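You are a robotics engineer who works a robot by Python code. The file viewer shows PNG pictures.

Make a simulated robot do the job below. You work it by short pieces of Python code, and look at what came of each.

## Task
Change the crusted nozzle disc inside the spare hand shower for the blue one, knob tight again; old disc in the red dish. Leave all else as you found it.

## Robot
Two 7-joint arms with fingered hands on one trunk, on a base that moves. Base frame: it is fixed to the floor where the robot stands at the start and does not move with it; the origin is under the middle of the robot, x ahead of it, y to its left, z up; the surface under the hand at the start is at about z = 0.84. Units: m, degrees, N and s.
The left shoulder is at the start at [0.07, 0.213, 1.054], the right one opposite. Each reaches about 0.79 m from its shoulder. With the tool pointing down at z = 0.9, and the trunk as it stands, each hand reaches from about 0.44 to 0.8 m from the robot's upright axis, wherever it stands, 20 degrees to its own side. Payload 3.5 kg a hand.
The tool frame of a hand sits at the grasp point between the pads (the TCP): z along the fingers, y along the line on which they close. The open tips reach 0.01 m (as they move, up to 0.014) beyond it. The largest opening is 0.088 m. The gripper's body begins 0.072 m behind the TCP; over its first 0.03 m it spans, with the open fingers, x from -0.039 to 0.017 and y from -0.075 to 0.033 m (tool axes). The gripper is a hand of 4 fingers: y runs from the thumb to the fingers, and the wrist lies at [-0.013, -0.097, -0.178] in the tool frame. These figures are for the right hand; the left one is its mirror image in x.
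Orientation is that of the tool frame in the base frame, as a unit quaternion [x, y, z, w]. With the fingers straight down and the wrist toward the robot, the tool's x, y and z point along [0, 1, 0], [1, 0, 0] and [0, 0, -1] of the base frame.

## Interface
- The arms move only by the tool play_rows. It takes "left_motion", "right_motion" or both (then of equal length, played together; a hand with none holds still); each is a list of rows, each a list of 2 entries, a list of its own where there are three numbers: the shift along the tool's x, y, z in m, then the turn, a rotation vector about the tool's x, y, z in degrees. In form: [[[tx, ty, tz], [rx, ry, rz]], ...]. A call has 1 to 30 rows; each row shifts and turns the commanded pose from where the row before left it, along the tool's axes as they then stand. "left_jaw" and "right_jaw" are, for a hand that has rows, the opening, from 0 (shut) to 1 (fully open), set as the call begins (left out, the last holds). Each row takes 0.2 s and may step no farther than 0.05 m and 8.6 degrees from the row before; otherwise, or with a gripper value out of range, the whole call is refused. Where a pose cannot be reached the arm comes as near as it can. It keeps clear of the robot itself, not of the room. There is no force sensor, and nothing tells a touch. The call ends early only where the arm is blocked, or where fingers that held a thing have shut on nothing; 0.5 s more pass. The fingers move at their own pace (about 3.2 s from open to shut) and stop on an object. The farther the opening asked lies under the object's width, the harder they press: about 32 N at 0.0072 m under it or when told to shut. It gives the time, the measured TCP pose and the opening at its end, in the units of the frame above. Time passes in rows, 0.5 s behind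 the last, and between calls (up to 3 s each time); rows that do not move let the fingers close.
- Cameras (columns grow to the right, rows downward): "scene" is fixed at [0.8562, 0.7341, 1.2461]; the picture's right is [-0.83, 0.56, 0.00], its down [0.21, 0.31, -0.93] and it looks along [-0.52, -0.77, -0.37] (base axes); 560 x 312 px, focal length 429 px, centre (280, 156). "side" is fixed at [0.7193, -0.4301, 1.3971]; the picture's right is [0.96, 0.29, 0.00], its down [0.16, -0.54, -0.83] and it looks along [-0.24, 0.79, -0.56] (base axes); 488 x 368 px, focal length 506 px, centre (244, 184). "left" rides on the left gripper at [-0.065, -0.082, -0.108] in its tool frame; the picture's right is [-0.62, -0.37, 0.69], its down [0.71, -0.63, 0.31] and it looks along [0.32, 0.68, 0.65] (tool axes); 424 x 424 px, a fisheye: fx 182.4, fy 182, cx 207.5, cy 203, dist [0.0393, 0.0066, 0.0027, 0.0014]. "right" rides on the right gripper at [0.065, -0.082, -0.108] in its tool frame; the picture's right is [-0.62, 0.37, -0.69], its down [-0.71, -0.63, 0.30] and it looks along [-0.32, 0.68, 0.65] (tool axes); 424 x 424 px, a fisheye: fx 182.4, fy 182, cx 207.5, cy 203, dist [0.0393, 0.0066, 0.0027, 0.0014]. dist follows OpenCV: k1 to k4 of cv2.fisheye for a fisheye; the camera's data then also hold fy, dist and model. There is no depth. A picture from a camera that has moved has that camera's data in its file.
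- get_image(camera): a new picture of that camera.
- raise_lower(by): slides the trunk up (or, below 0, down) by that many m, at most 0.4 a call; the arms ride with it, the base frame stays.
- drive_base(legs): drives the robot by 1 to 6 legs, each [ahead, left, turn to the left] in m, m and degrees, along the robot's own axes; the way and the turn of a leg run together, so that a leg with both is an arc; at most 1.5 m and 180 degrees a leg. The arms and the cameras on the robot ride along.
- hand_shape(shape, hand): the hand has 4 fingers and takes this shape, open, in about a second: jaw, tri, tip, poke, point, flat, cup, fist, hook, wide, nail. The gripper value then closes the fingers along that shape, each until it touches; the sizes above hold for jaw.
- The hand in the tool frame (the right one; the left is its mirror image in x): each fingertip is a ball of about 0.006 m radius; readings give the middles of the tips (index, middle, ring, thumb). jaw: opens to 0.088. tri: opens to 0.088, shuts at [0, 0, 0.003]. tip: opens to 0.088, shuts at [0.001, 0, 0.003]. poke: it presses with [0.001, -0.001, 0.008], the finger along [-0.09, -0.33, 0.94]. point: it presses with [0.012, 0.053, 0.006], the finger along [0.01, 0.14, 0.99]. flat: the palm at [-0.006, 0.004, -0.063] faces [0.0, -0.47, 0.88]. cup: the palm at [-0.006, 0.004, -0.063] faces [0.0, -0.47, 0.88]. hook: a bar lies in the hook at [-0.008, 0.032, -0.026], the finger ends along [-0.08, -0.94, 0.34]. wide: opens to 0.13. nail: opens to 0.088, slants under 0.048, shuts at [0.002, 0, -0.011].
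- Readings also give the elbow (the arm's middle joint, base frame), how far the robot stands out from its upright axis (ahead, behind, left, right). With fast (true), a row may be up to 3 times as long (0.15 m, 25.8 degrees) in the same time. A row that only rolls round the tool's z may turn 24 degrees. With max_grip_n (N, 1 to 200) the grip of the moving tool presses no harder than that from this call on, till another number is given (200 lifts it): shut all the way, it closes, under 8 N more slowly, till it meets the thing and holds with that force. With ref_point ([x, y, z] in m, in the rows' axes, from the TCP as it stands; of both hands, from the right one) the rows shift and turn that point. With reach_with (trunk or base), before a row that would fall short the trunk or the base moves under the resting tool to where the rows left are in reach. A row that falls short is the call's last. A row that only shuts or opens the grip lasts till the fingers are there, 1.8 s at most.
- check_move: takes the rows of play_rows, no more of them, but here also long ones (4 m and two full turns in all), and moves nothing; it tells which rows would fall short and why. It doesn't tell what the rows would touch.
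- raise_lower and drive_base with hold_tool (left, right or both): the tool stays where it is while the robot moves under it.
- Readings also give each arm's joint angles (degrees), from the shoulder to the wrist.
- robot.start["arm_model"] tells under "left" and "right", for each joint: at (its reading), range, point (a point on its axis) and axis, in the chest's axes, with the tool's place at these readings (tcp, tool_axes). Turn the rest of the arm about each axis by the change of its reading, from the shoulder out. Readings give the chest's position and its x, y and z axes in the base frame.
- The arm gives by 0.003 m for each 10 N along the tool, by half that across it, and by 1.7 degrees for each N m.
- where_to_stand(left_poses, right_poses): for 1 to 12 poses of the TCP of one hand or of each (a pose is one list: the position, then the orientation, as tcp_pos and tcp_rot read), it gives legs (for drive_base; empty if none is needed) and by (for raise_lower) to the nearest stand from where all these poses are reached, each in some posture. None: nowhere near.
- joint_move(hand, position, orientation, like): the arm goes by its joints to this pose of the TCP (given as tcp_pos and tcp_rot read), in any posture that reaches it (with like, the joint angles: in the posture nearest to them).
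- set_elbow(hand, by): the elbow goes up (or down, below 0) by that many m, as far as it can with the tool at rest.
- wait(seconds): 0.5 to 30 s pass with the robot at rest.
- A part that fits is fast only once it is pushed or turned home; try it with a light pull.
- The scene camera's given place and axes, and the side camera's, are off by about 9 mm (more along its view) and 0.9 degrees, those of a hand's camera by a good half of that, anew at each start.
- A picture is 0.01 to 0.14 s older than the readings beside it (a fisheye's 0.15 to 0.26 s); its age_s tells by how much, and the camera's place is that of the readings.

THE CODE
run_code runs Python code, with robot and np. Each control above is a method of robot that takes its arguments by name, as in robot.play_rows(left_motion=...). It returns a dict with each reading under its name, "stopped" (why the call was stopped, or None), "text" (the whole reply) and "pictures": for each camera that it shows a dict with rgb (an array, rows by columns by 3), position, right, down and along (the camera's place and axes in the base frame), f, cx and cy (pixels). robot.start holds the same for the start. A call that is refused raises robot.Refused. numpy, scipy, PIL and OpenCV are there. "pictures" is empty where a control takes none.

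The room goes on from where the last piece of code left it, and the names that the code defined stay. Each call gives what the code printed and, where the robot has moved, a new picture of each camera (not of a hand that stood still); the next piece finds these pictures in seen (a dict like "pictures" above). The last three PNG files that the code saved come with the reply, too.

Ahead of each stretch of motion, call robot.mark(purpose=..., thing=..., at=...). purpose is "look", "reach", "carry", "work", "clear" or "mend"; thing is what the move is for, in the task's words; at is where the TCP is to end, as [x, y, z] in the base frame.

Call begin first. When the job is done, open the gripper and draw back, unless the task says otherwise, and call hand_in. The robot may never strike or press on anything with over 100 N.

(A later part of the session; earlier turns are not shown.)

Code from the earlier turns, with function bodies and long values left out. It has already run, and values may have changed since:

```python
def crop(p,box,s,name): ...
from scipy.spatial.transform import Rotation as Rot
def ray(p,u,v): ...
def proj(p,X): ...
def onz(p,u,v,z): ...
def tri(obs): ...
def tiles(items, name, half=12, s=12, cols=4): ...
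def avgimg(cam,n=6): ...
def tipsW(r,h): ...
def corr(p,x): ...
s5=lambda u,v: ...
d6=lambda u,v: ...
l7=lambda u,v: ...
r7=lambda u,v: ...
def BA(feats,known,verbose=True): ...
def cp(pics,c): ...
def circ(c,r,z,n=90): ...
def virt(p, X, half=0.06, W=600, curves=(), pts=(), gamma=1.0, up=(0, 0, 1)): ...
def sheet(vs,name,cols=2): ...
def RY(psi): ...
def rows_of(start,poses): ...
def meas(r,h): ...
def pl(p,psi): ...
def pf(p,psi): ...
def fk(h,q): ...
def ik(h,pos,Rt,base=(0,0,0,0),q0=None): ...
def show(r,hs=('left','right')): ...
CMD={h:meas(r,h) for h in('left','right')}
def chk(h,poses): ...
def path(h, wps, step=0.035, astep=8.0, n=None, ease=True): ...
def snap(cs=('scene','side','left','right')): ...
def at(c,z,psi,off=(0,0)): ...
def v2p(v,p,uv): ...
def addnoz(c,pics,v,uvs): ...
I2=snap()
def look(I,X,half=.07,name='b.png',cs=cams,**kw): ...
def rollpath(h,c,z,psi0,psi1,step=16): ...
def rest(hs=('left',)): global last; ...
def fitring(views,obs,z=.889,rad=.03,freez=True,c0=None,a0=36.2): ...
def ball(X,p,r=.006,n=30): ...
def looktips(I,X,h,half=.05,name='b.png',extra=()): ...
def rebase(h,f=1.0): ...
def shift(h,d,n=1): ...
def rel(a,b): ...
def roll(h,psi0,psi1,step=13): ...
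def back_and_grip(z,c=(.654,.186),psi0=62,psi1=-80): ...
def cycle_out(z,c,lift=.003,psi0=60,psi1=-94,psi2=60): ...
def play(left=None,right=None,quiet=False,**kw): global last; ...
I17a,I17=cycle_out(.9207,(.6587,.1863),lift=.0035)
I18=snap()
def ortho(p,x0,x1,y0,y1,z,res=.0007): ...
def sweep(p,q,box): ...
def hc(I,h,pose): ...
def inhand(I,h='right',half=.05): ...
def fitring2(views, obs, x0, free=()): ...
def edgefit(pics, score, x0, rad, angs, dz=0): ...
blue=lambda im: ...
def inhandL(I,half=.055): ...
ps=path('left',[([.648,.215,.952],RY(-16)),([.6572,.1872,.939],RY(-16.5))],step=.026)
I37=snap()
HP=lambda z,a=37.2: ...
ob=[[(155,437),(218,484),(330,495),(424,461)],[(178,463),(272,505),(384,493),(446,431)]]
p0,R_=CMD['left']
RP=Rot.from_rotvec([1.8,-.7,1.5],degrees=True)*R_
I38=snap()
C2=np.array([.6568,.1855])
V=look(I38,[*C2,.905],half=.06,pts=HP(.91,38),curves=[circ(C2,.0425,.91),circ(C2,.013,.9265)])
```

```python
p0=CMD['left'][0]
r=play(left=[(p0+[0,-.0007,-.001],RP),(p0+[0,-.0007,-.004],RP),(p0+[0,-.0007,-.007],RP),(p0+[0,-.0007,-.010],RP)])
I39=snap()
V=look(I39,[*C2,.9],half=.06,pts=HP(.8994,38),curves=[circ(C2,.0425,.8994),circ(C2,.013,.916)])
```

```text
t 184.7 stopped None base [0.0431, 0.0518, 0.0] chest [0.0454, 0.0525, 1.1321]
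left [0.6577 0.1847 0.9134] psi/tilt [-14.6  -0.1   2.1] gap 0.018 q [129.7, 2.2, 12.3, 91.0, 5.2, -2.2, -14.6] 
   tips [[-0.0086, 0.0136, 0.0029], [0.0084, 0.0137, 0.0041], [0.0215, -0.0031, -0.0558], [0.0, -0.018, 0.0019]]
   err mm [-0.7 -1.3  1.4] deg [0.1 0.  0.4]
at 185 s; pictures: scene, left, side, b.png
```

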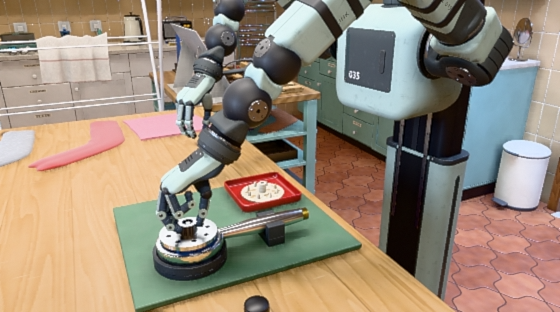

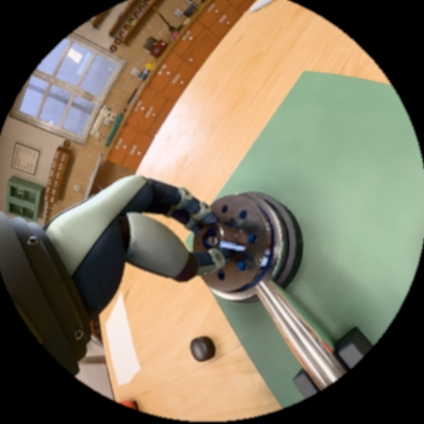

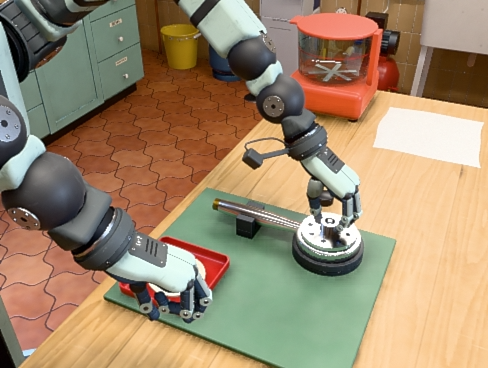

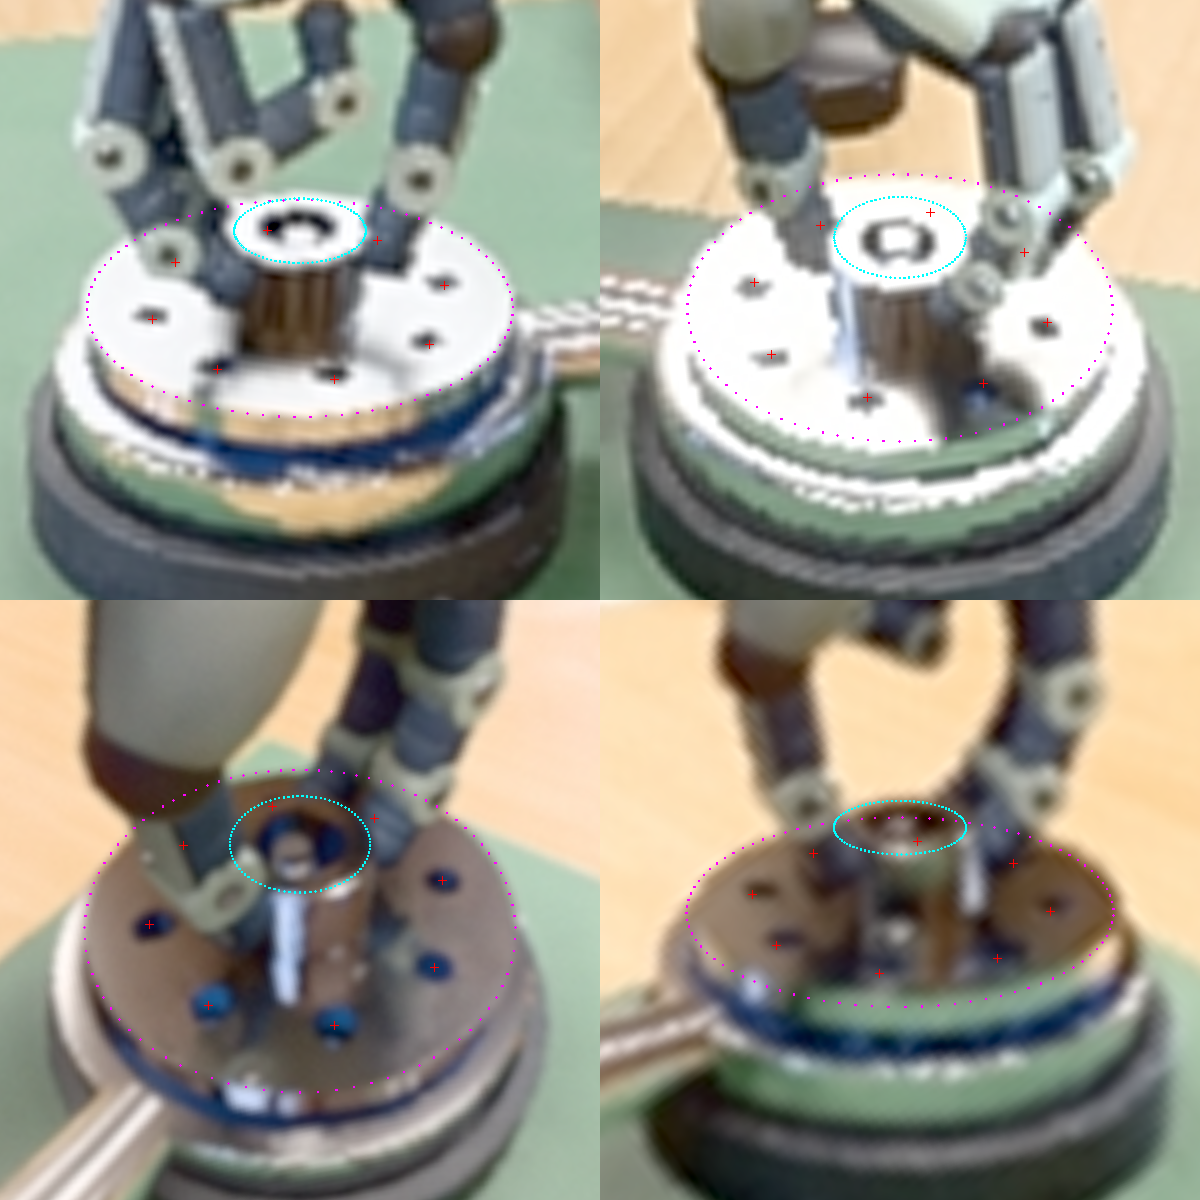

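```python
p0=CMD['left'][0]
r=play(left=[(p0+[0,.0007,-dz],RP) for dz in(.002,.0045,.007,.0095,.012)])
I40=snap()
V=look(I40,[*C2,.9],half=.055,pts=HP(.8892,38),curves=[circ(C2,.0425,.888),circ(C2,.013,.905)])
sheet([inhandL(I39),inhandL(I40)],'a.png')
```

```text
t 186.1 stopped None base [0.0431, 0.0518, 0.0] chest [0.0451, 0.0525, 1.1321]
left [0.6588 0.1858 0.9038] psi/tilt [-14.6  -0.1   2.1] gap 0.0179 q [128.0, 2.2, 12.0, 90.6, 4.9, -0.9, -14.9] 
   tips [[-0.0086, 0.0136, 0.0029], [0.0084, 0.0137, 0.0041], [0.0215, -0.0031, -0.0558], [0.0, -0.018, 0.0019]]
   err mm [ 0.4 -0.9  3.8] deg [0.1 0.  0.4]
at 186 s; pictures: scene, left, side, b.png, a.png
```

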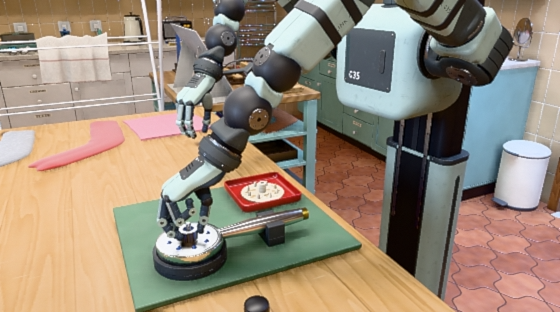

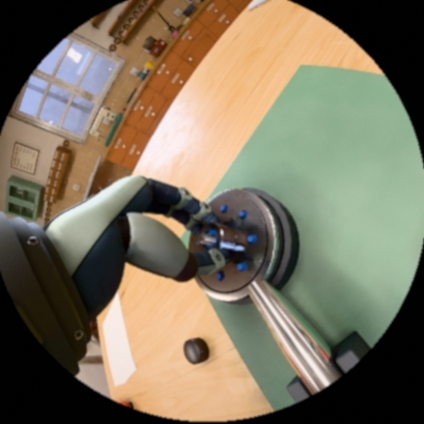

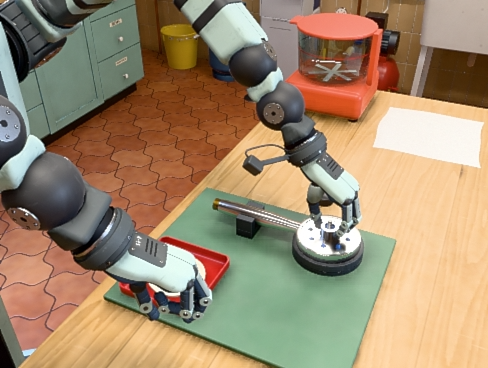

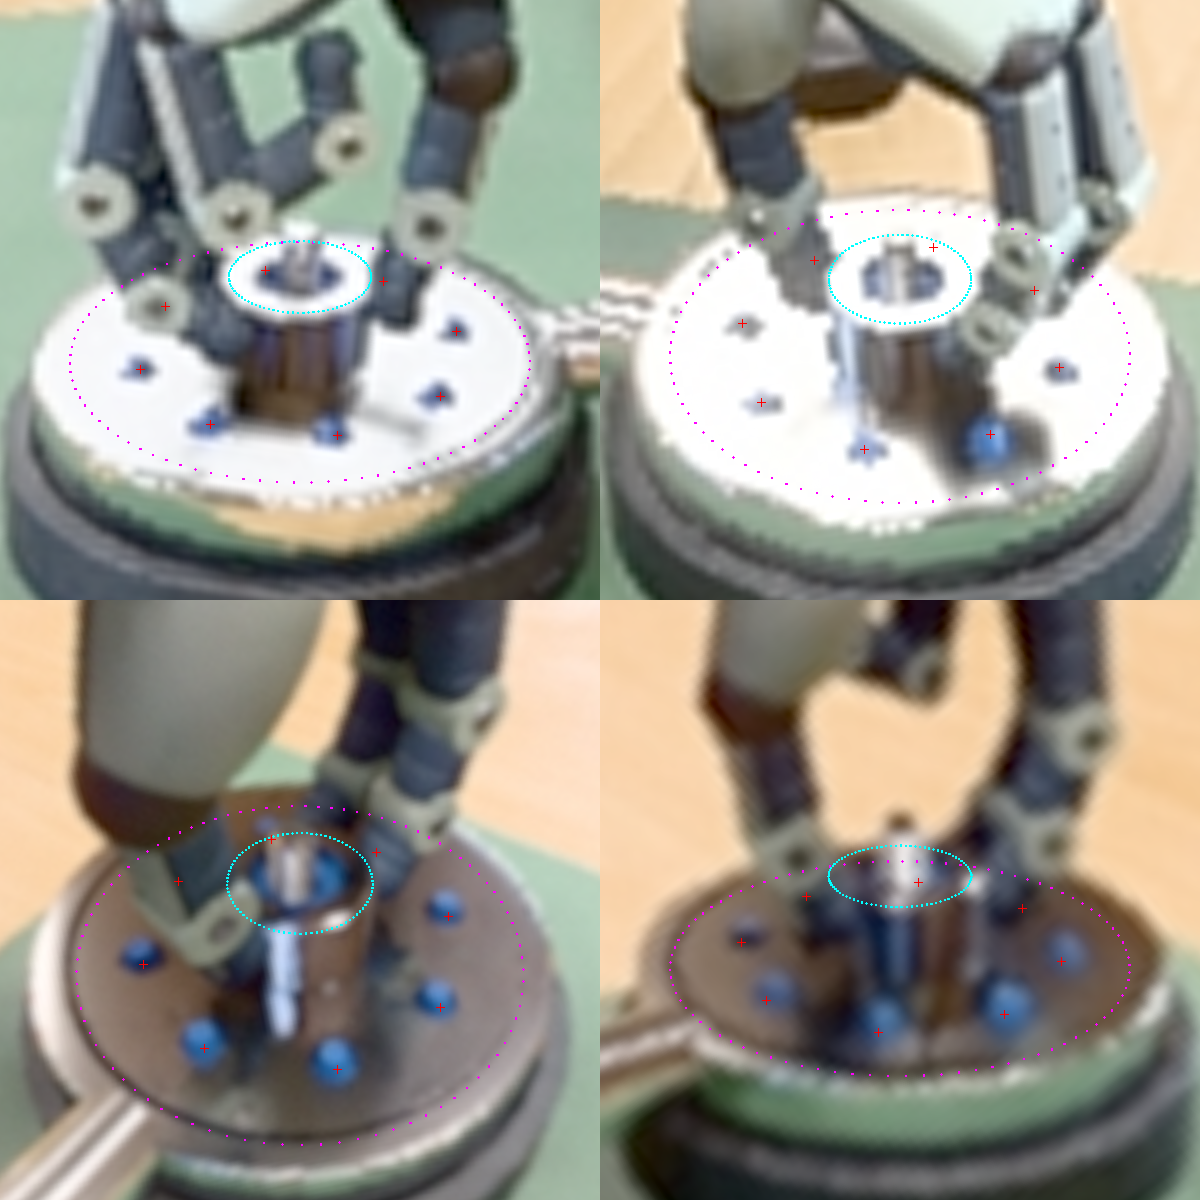

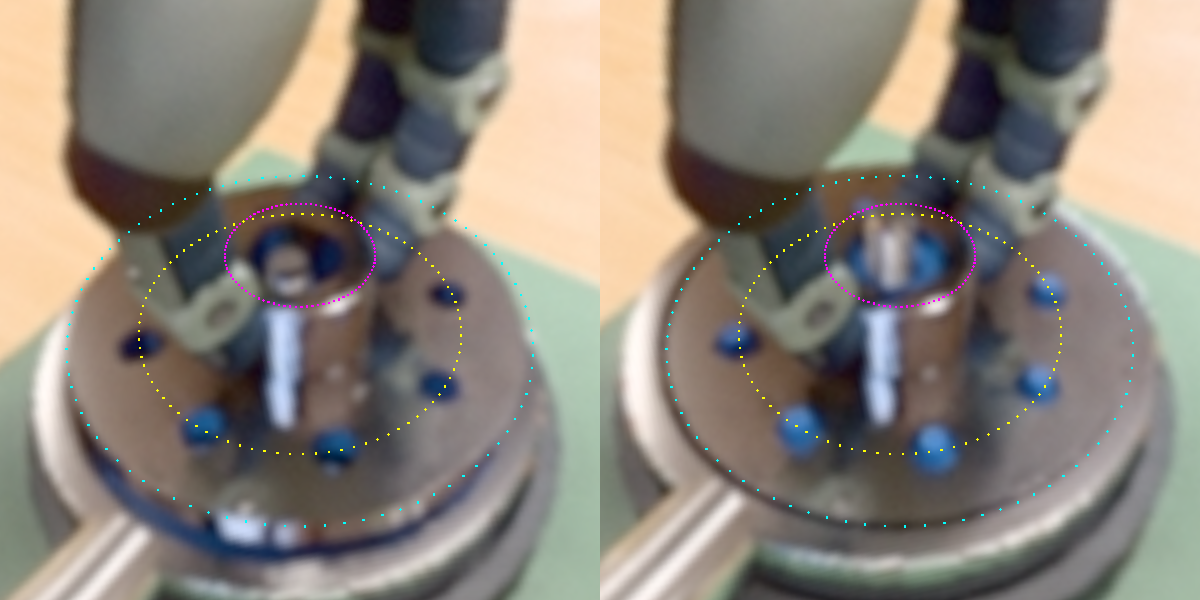

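```python
robot.mark(purpose='clear',thing='face plate',at=[.658,.186,.93])
r=play(left=[CMD['left']],left_jaw=.45,quiet=True)
robot.mark(purpose='reach',thing='knob',at=[.628,.334,.852])
p0=CMD['left'][0]
ps=path('left',[([p0[0],p0[1],.928],RP),([.654,.21,.94],RY(-8)),([.634,.315,.905],RY(30)),([.629,.335,.876],RY(38))],step=.028)
r=play(left=ps)
I41=snap()
KC=np.array([.628,.334])
V=looktips(I41,[*KC,.855],'left',half=.05,extra=[circ(KC,.016,.841),circ(KC,.016,.8555)])
V2=look(I41,[*C2,.9],half=.055,pts=HP(.8892,38),curves=[circ(C2,.004,.915,20),circ(C2,.013,.905)],name='a.png')
```

```text
t 189.9 stopped None base [0.0431, 0.0518, 0.0] chest [0.0453, 0.0528, 1.1318]
left [0.626  0.3347 0.8774] psi/tilt [38.5  0.1 -0.2] gap 0.0395 q [126.8, 7.0, 10.0, 95.4, 32.3, 1.6, 26.5] 
   tips [[-0.0072, 0.0262, 0.0043], [0.009, 0.0264, 0.003], [0.0214, -0.0051, -0.0473], [-0.0006, -0.0274, 0.0018]]
   err mm [-3.  -0.3  1.4] deg [-0.2 -0.1  0.5]
at 190 s; pictures: scene, left, side, b.png, a.png
```

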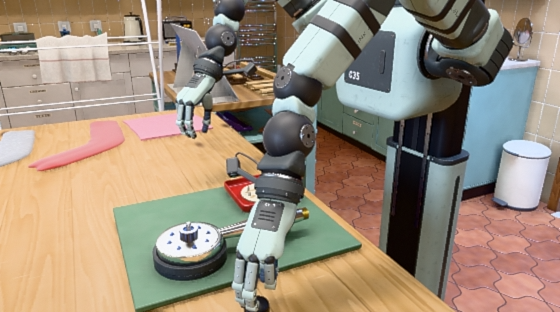

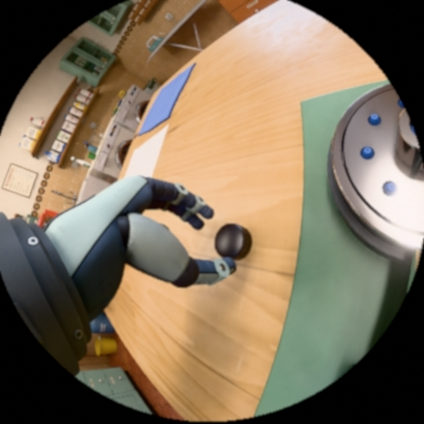

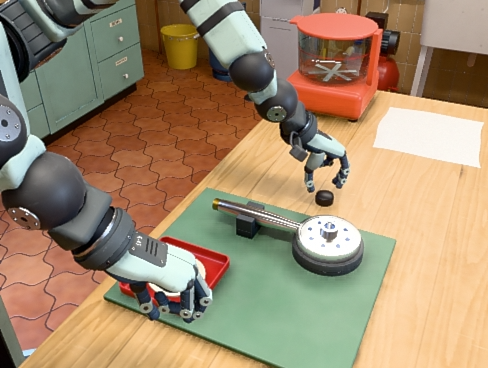

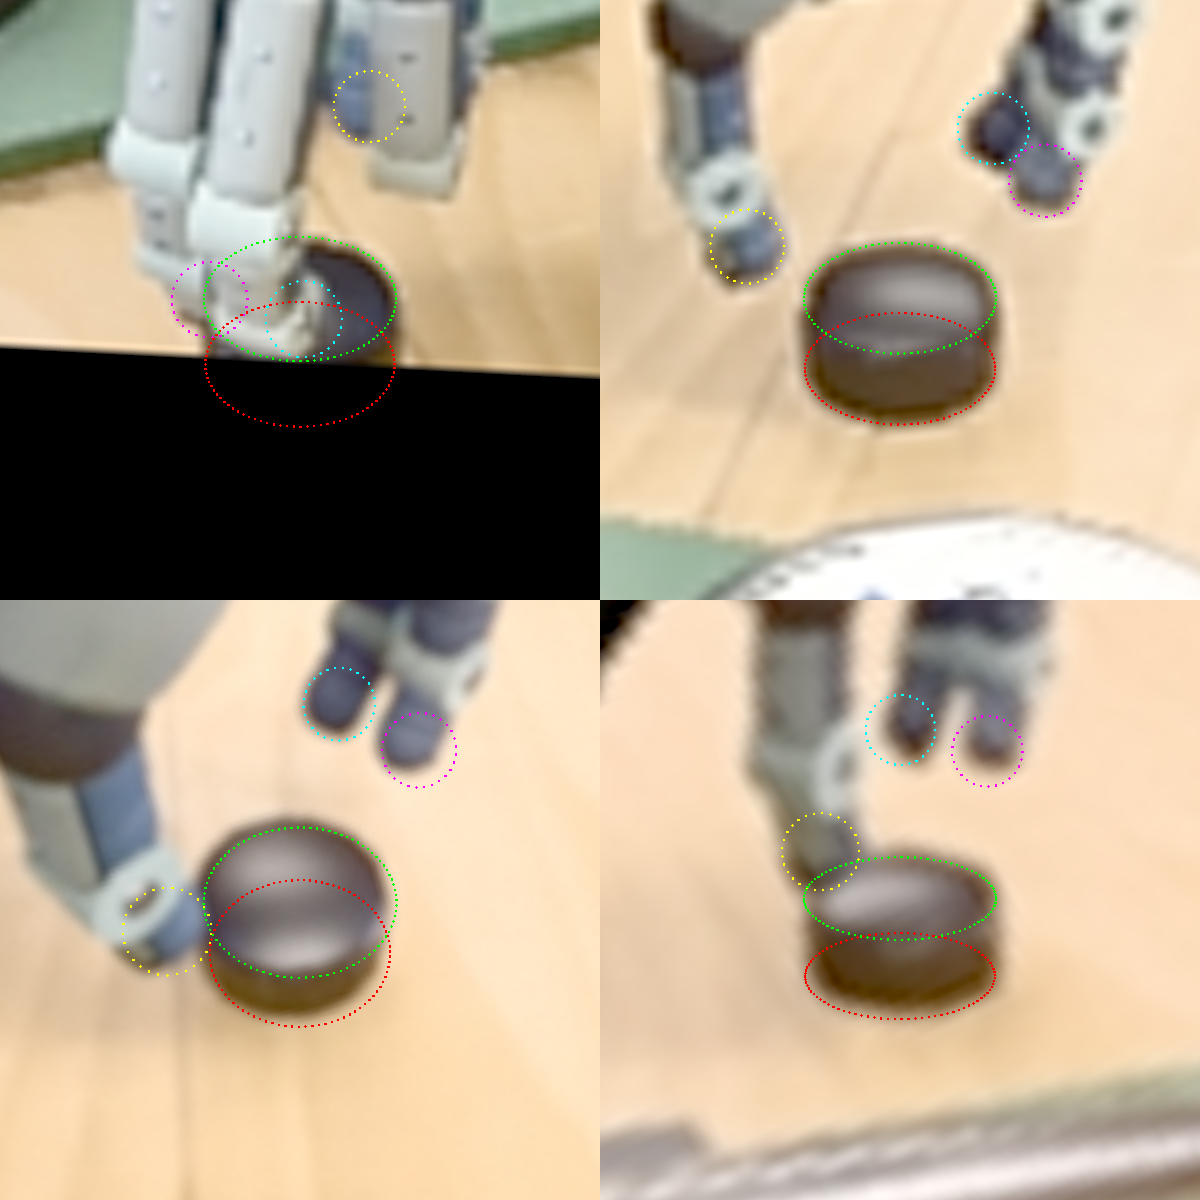

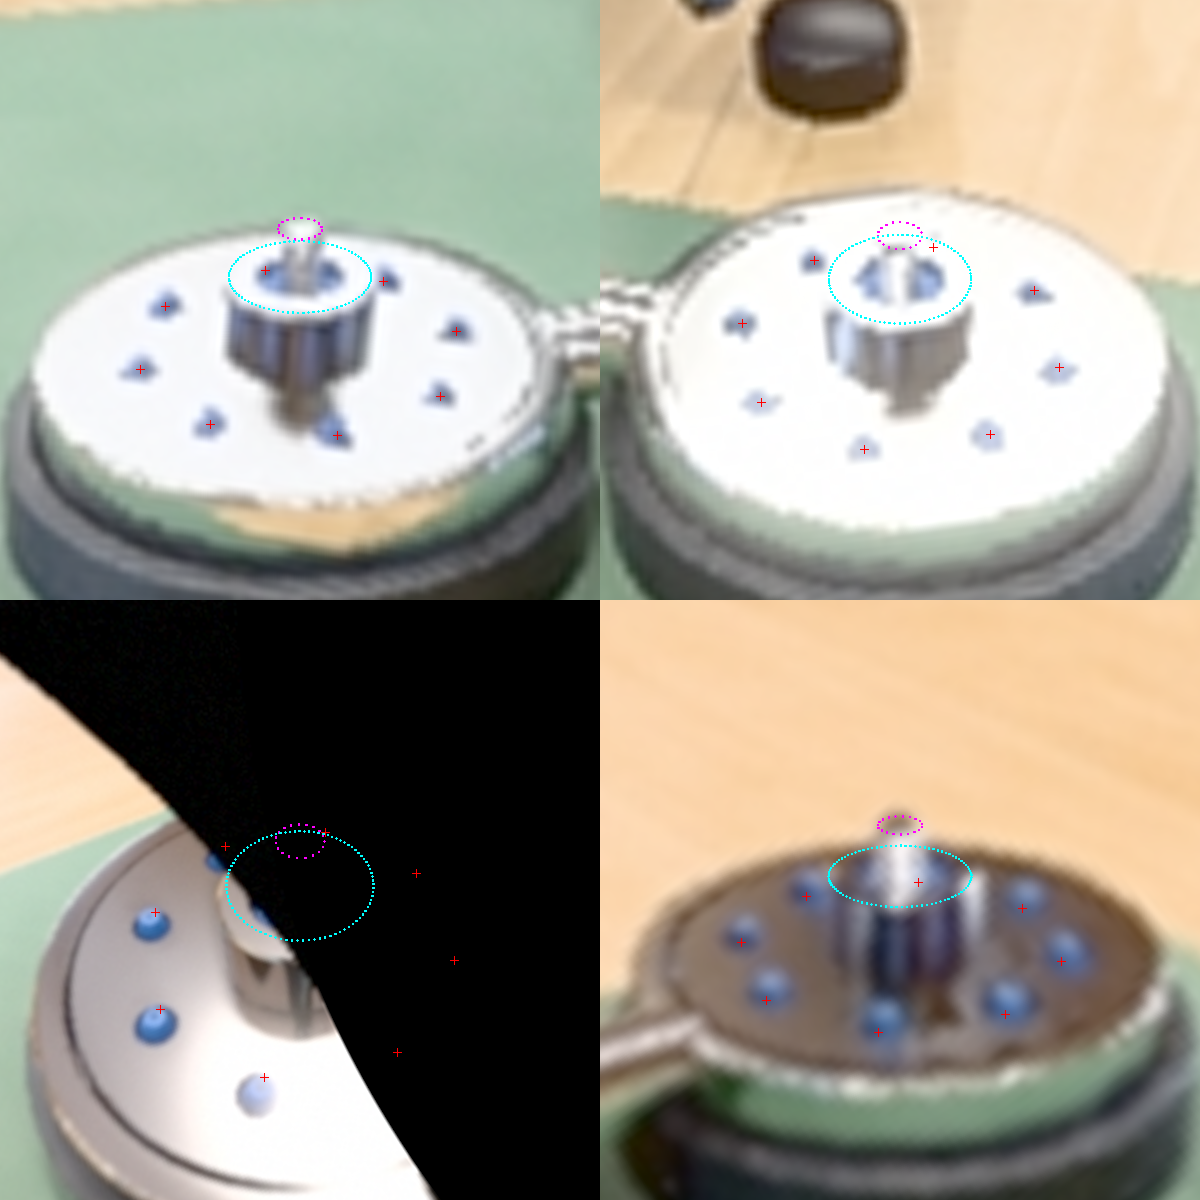

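```python
r=play(left=path('left',[([.6308,.3348,.8507],RY(38))],n=4))
r=play(left=[CMD['left']],left_jaw=0.0,max_grip_n=18)
I42=snap()
robot.mark(purpose='carry',thing='knob',at=[.657,.1855,.92])
ps=path('left',[([.632,.328,.885],RY(39)),([.645,.26,.935],RY(50)),([.656,.197,.939],RY(57)),([.6585,.1863,.930],RY(58))],step=.026)
print(chk('left',ps))
r=play(left=ps)
I43=snap()
def inhandK(I,half=.03):
    p,R=CMD['left']; c=p[:2]
    return virt(hc(I,'left',CMD['left']),[*c,p[2]-.003],half,gamma=.55,curves=[circ(c,.016,p[2]+.004),circ(c,.016,p[2]-.0105)])
sheet([inhandK(I) for I in(I17,I18,I42,I43)],'a.png')
V=look(I43,[*C2,.92],half=.04,curves=[circ(C2,.016,.9345),circ(C2,.016,.92),circ(C2,.013,.905)])
```

```text
t 191.0 stopped None base [0.0431, 0.0518, 0.0] chest [0.0454, 0.0527, 1.1317]
left [0.6291 0.3342 0.8532] psi/tilt [38.3  0.1 -0. ] gap 0.0395 q [122.6, 6.5, 9.9, 93.1, 31.8, 3.4, 27.2] 
   tips [[-0.0072, 0.0262, 0.0043], [0.009, 0.0264, 0.003], [0.0214, -0.0051, -0.0473], [-0.0006, -0.0274, 0.0018]]
   err mm [-1.7 -0.6  2.5] deg [-0.1  0.1  0.3]
t 192.5 stopped None base [0.0431, 0.0518, 0.0] chest [0.0452, 0.0527, 1.1317]
left [0.6288 0.334  0.8529] psi/tilt [38.3  0.1 -0. ] gap 0.0231 q [122.5, 6.5, 9.9, 93.2, 31.8, 3.5, 27.2] 
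   tips [[-0.0078, 0.0157, 0.0029], [0.0068, 0.0179, 0.003], [0.0213, -0.005, -0.0507], [0.0005, -0.0204, 0.002]]
   err mm [-2.  -0.8  2.2] deg [-0.1  0.1  0.3]
every row is in reach
t 195.0 stopped None base [0.0431, 0.0518, 0.0] chest [0.0453, 0.052, 1.1317]
left [0.6588 0.1842 0.9316] psi/tilt [58.4  0.   0. ] gap 0.0224 q [120.4, -18.2, 17.7, 64.9, 54.4, -32.7, 43.0] 
   tips [[-0.0078, 0.0157, 0.0029], [0.0068, 0.0179, 0.003], [0.0204, -0.0037, -0.0554], [0.0001, -0.0192, 0.0022]]
   err mm [ 0.3 -2.1  1.6] deg [0.  0.  0.4]
at 195 s; pictures: scene, left, side, a.png, b.png
```

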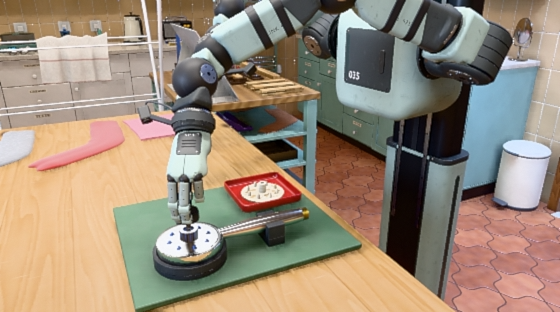

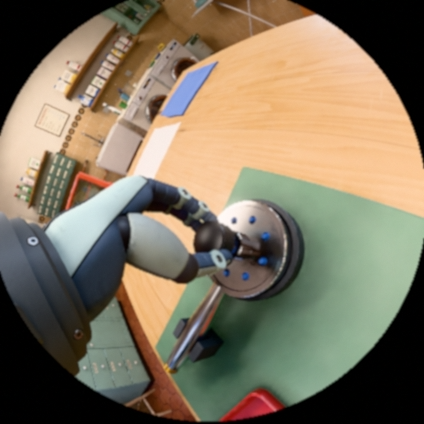

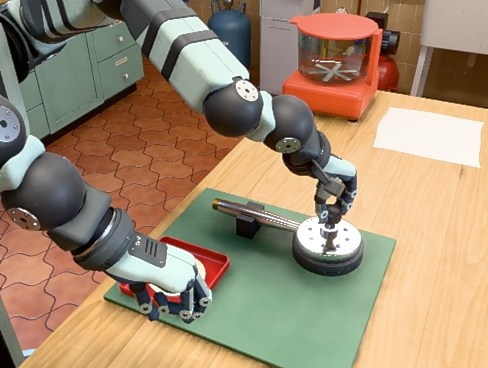

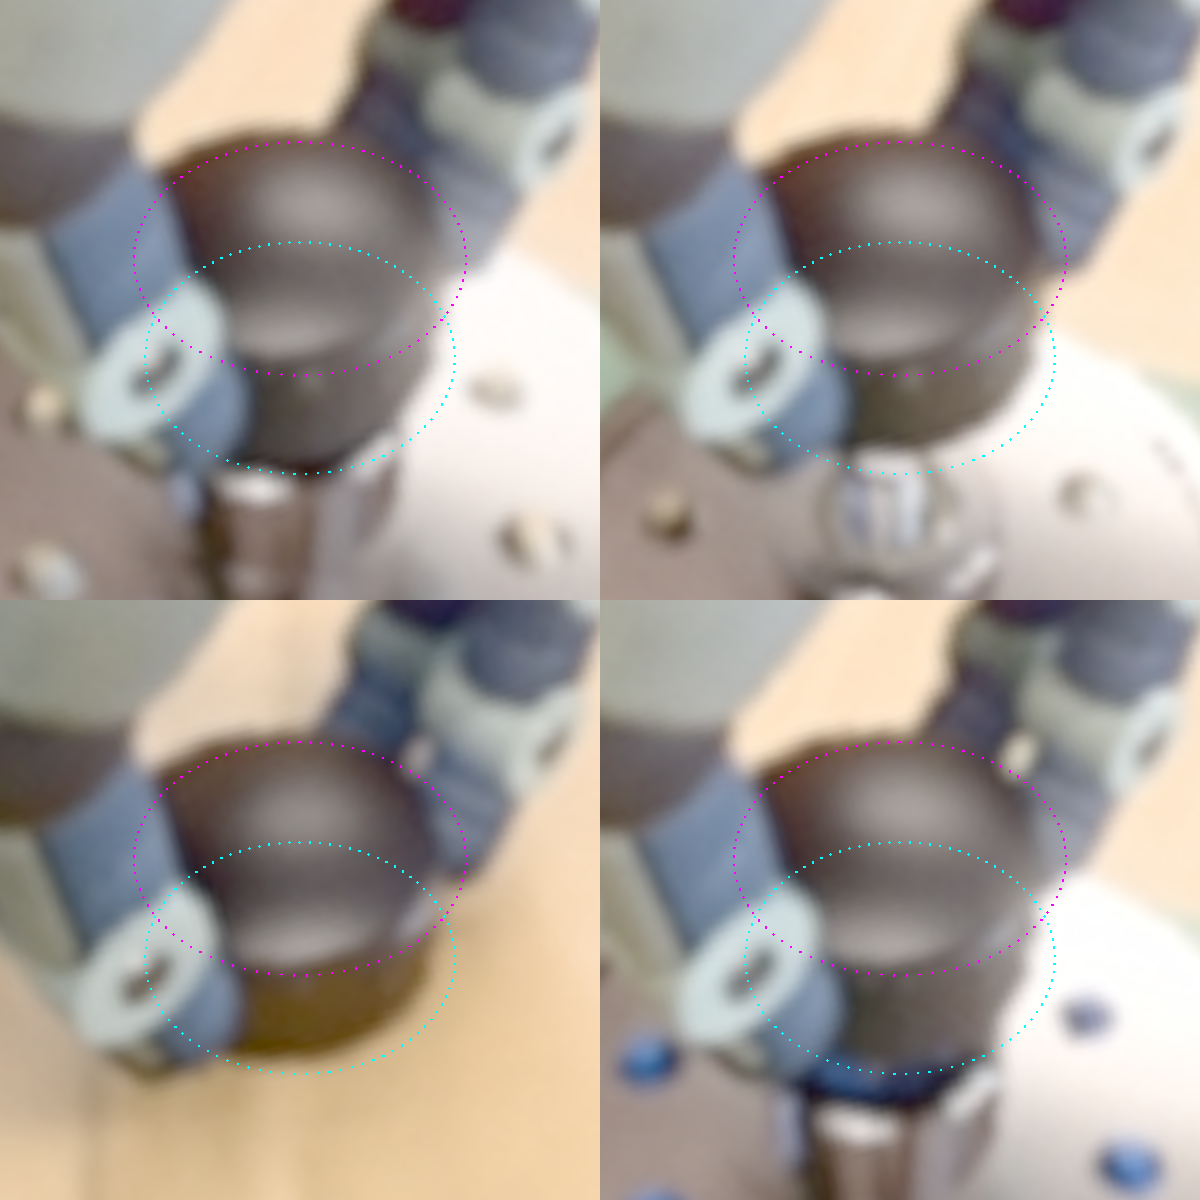

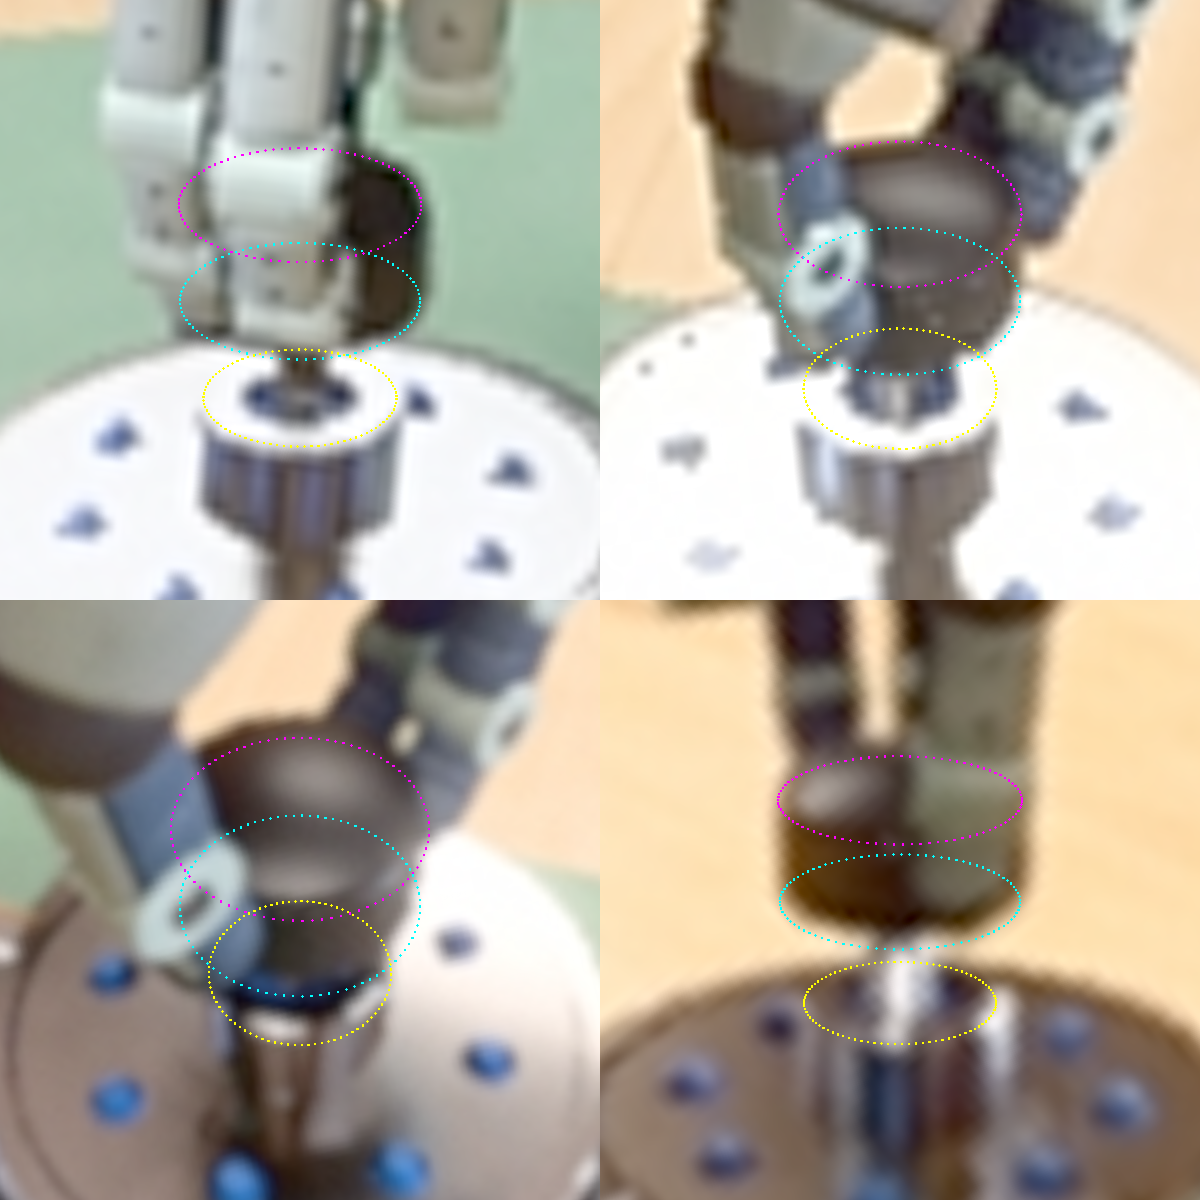

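```python
r=play(left=shift('left',[0,0,-.012],5))
I44=snap()
sheet([inhandK(I) for I in(I43,I44)],'a.png')
V=look(I44,[*C2,.91],half=.04,curves=[circ(C2,.016,.9235),circ(C2,.016,.909)],pts=HP(.8892,38))
```

```text
t 196.3 stopped None base [0.0431, 0.0518, 0.0] chest [0.0452, 0.0518, 1.1317]
left [0.6594 0.1848 0.9213] psi/tilt [58.4 -0.2 -0.2] gap 0.0219 q [119.0, -18.2, 17.5, 64.6, 54.2, -31.6, 43.7] 
   tips [[-0.0086, 0.0152, 0.003], [0.0068, 0.0179, 0.003], [0.0215, -0.0033, -0.0556], [0.0008, -0.0188, 0.0014]]
   err mm [ 0.9 -1.5  3.3] deg [ 0.  -0.3  0.4]
at 196 s; pictures: scene, left, side, a.png, b.png
```

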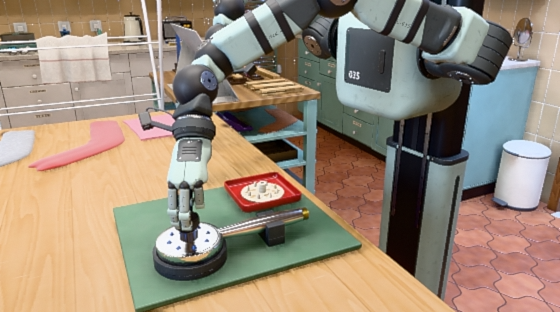

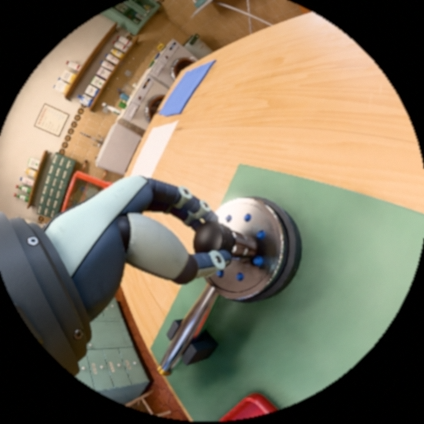

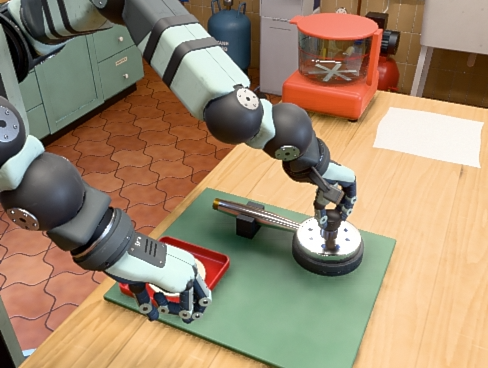

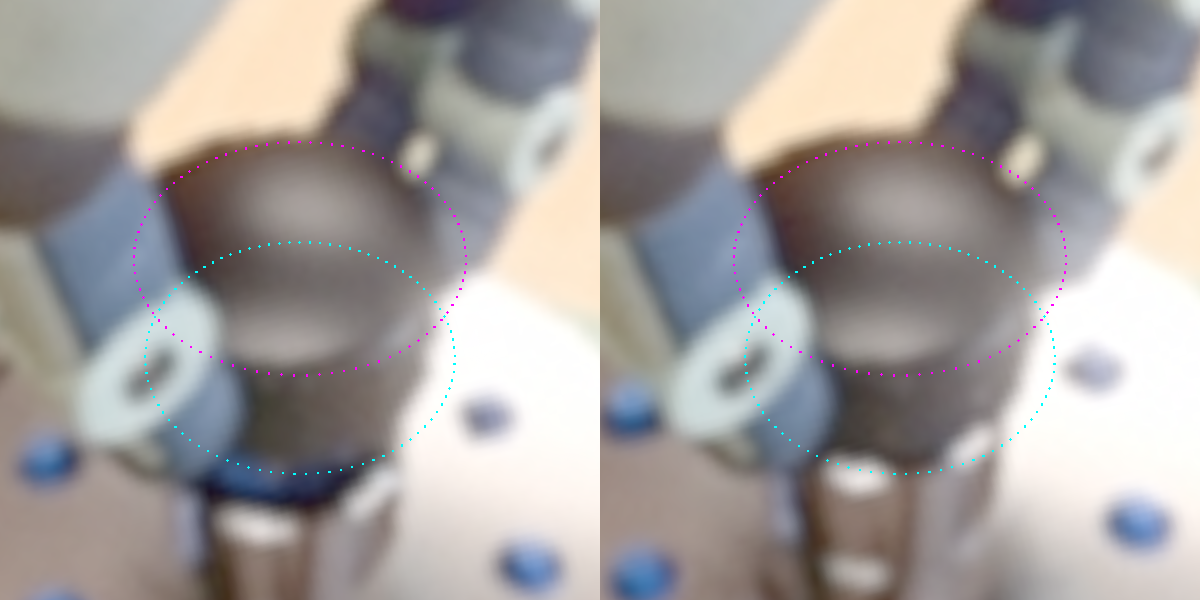

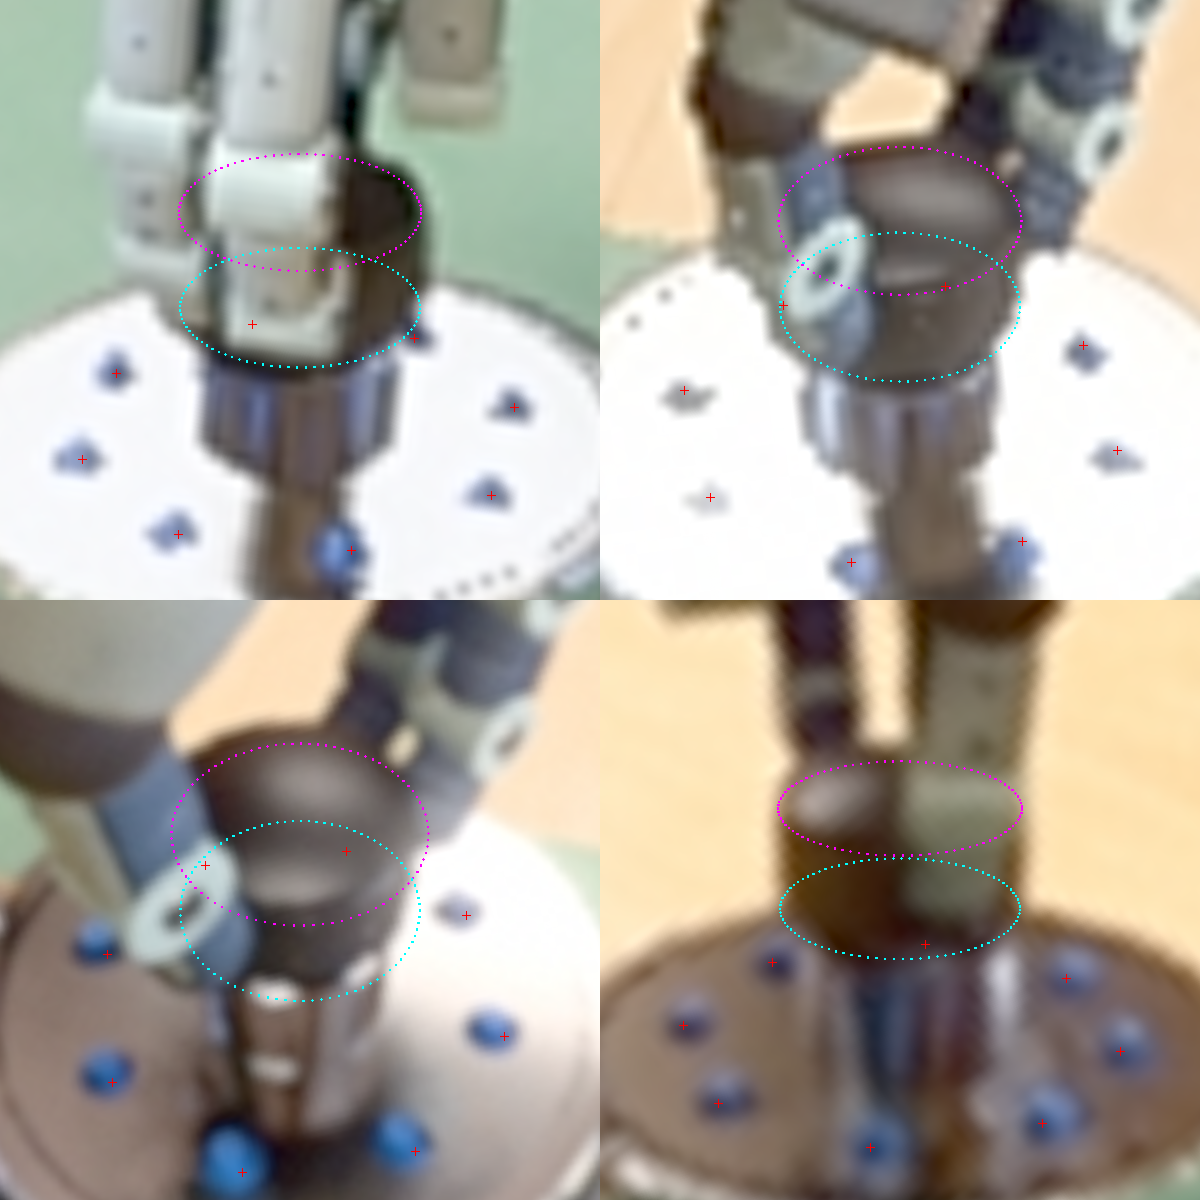

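```python
robot.mark(purpose='work',thing='knob',at=[.657,.1855,.919])
ps=rollpath('left',[.6570,.1860],.9172,58,-94,step=8.4); print(chk('left',ps))
r=play(left=ps)
I45=snap()
V=look(I45,[*C2,.91],half=.04,curves=[circ(C2,.016,.9235),circ(C2,.016,.909)],pts=HP(.8892,38))
```

```text
every row is in reach
t 200.6 stopped None base [0.0431, 0.0518, 0.0] chest [0.0445, 0.0522, 1.1309]
left [0.6579 0.1856 0.9205] psi/tilt [-93.6   0.    0.1] gap 0.0218 q [103.1, 12.8, 19.4, 39.4, -39.2, -66.3, -64.4] 
   tips [[-0.0086, 0.0152, 0.003], [0.0068, 0.0179, 0.003], [0.0215, -0.0033, -0.0556], [-0.0022, -0.0199, 0.0022]]
   err mm [ 0.9 -0.4  3.3] deg [-0.  -0.1  0.4]
at 201 s; pictures: scene, left, side, b.png
```

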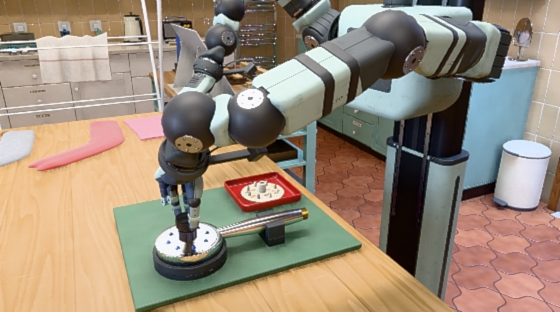

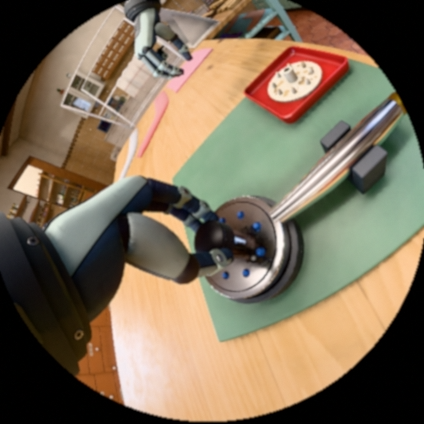

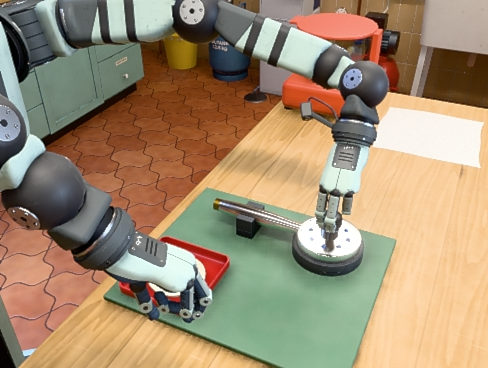

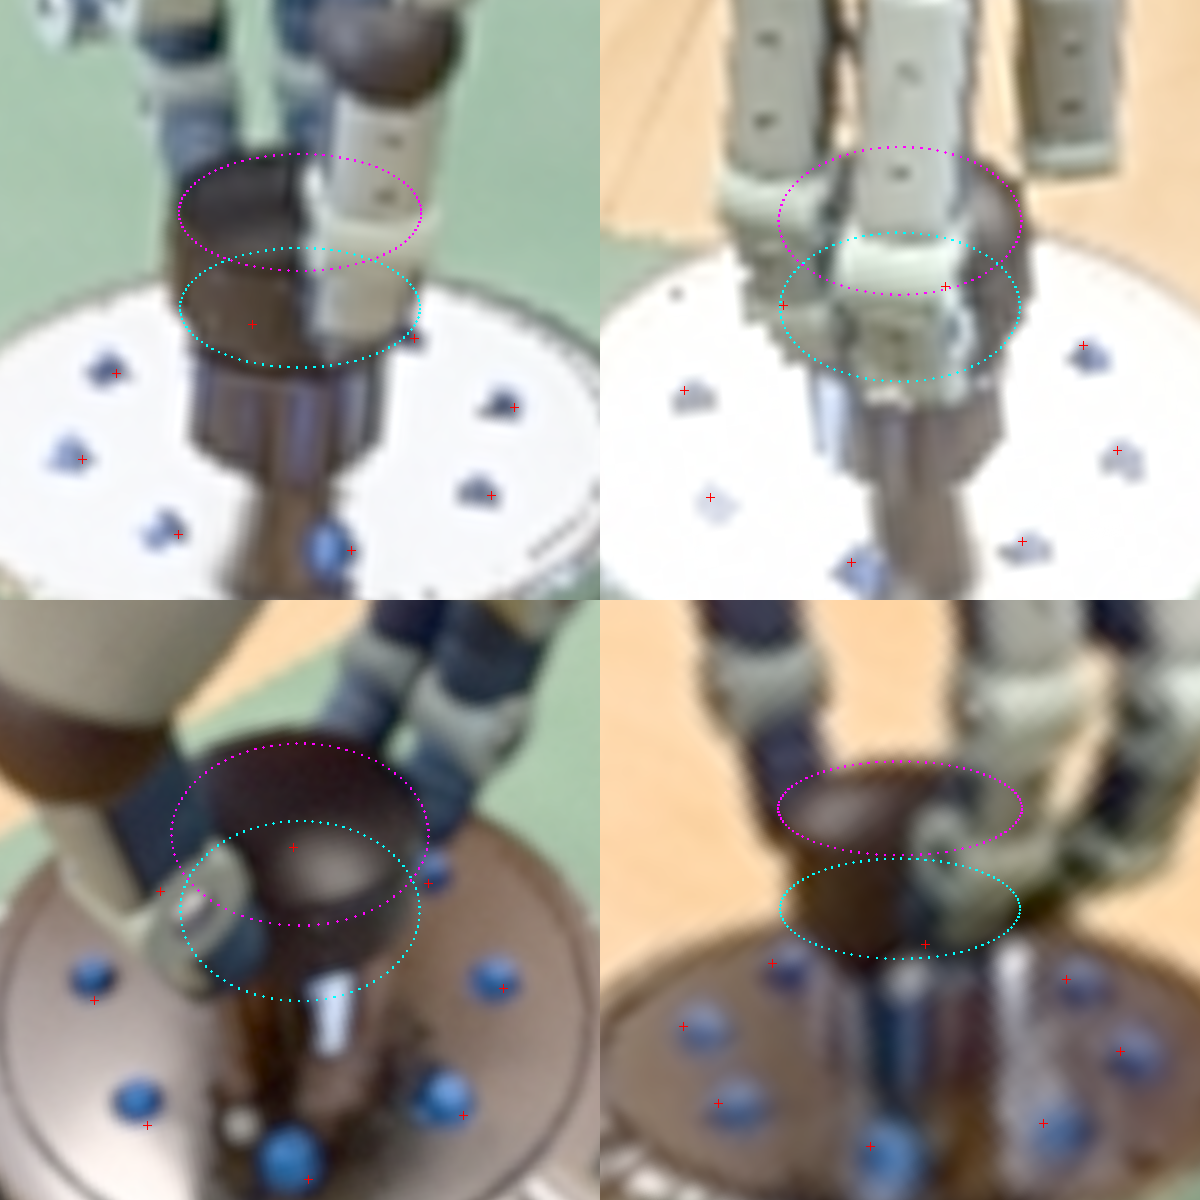

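```python
SEQ=[I45]; TIPS=[]
def cycle_in(z,c=(.6575,.1860),dz=-.0007,psi0=-94,psi1=60,psi2=-94,F=18):
    robot.mark(purpose='reach',thing='knob',at=[c[0],c[1],z+.001])
    play(left=path('left',[at([c[0]+.0005,c[1]],z,psi0)],n=3),left_jaw=.44,quiet=True)
    play(left=roll('left',psi0,psi1),quiet=True)
    play(left=[CMD['left']],left_jaw=0.0,max_grip_n=F,quiet=True)
    t0=np.array(last['left_fingertips'])
    robot.mark(purpose='work',thing='knob',at=[c[0],c[1],z+dz+.001])
    play(left=rollpath('left',[c[0]-.001,c[1]],z+dz,psi1,psi2,step=8.4))
    print('   tip x change',np.round((np.array(last['left_fingertips'])-t0)[[0,1,3],0]*1000,1))
    SEQ.append(snap())
cycle_in(.9180); cycle_in(.9176)
def cmp(seq,name='a.png'):
    vv=[]
    for c in('scene','left','right'):
        for I in seq:
            vv.append(virt(cp(I,c),[*C2,.905],.036,W=350,gamma=.5,curves=[circ(C2,.016,.9195,40),circ(C2,.016,.906,40)],pts=HP(.8892,38)))
    sheet(vv,name,cols=len(seq))
cmp([I2]+SEQ[-3:])
```

```text
t 213.7 stopped None base [0.0431, 0.0518, 0.0] chest [0.0474, 0.0523, 1.1322]
left [0.6552 0.1848 0.9188] psi/tilt [-93.4  -0.   -0.6] gap 0.0233 q [102.7, 12.6, 19.0, 38.9, -40.5, -66.5, -62.9] 
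   tips [[-0.0072, 0.0181, 0.0041], [0.0074, 0.0186, 0.0025], [0.0208, -0.0036, -0.0549], [0.0002, -0.0193, 0.0025]]
   err mm [-1.3 -1.2  1.5] deg [0.  0.6 0.6]
   tip x change [ 1.  -0.7  0.1]
t 225.6 stopped None base [0.0431, 0.0518, 0.0] chest [0.0461, 0.052, 1.1328]
left [0.6567 0.1844 0.9208] psi/tilt [-93.7   0.2  -0. ] gap 0.0214 q [103.6, 12.6, 18.7, 40.3, -39.3, -65.8, -64.3] 
   tips [[-0.0082, 0.0163, 0.0032], [0.0069, 0.017, 0.0027], [0.0227, -0.003, -0.0557], [0.0007, -0.0203, 0.0017]]
   err mm [ 0.2 -1.6  3.9] deg [ 0.2 -0.   0.3]
   tip x change [-0.1  0.   1.4]
at 226 s; pictures: scene, side, a.png
```

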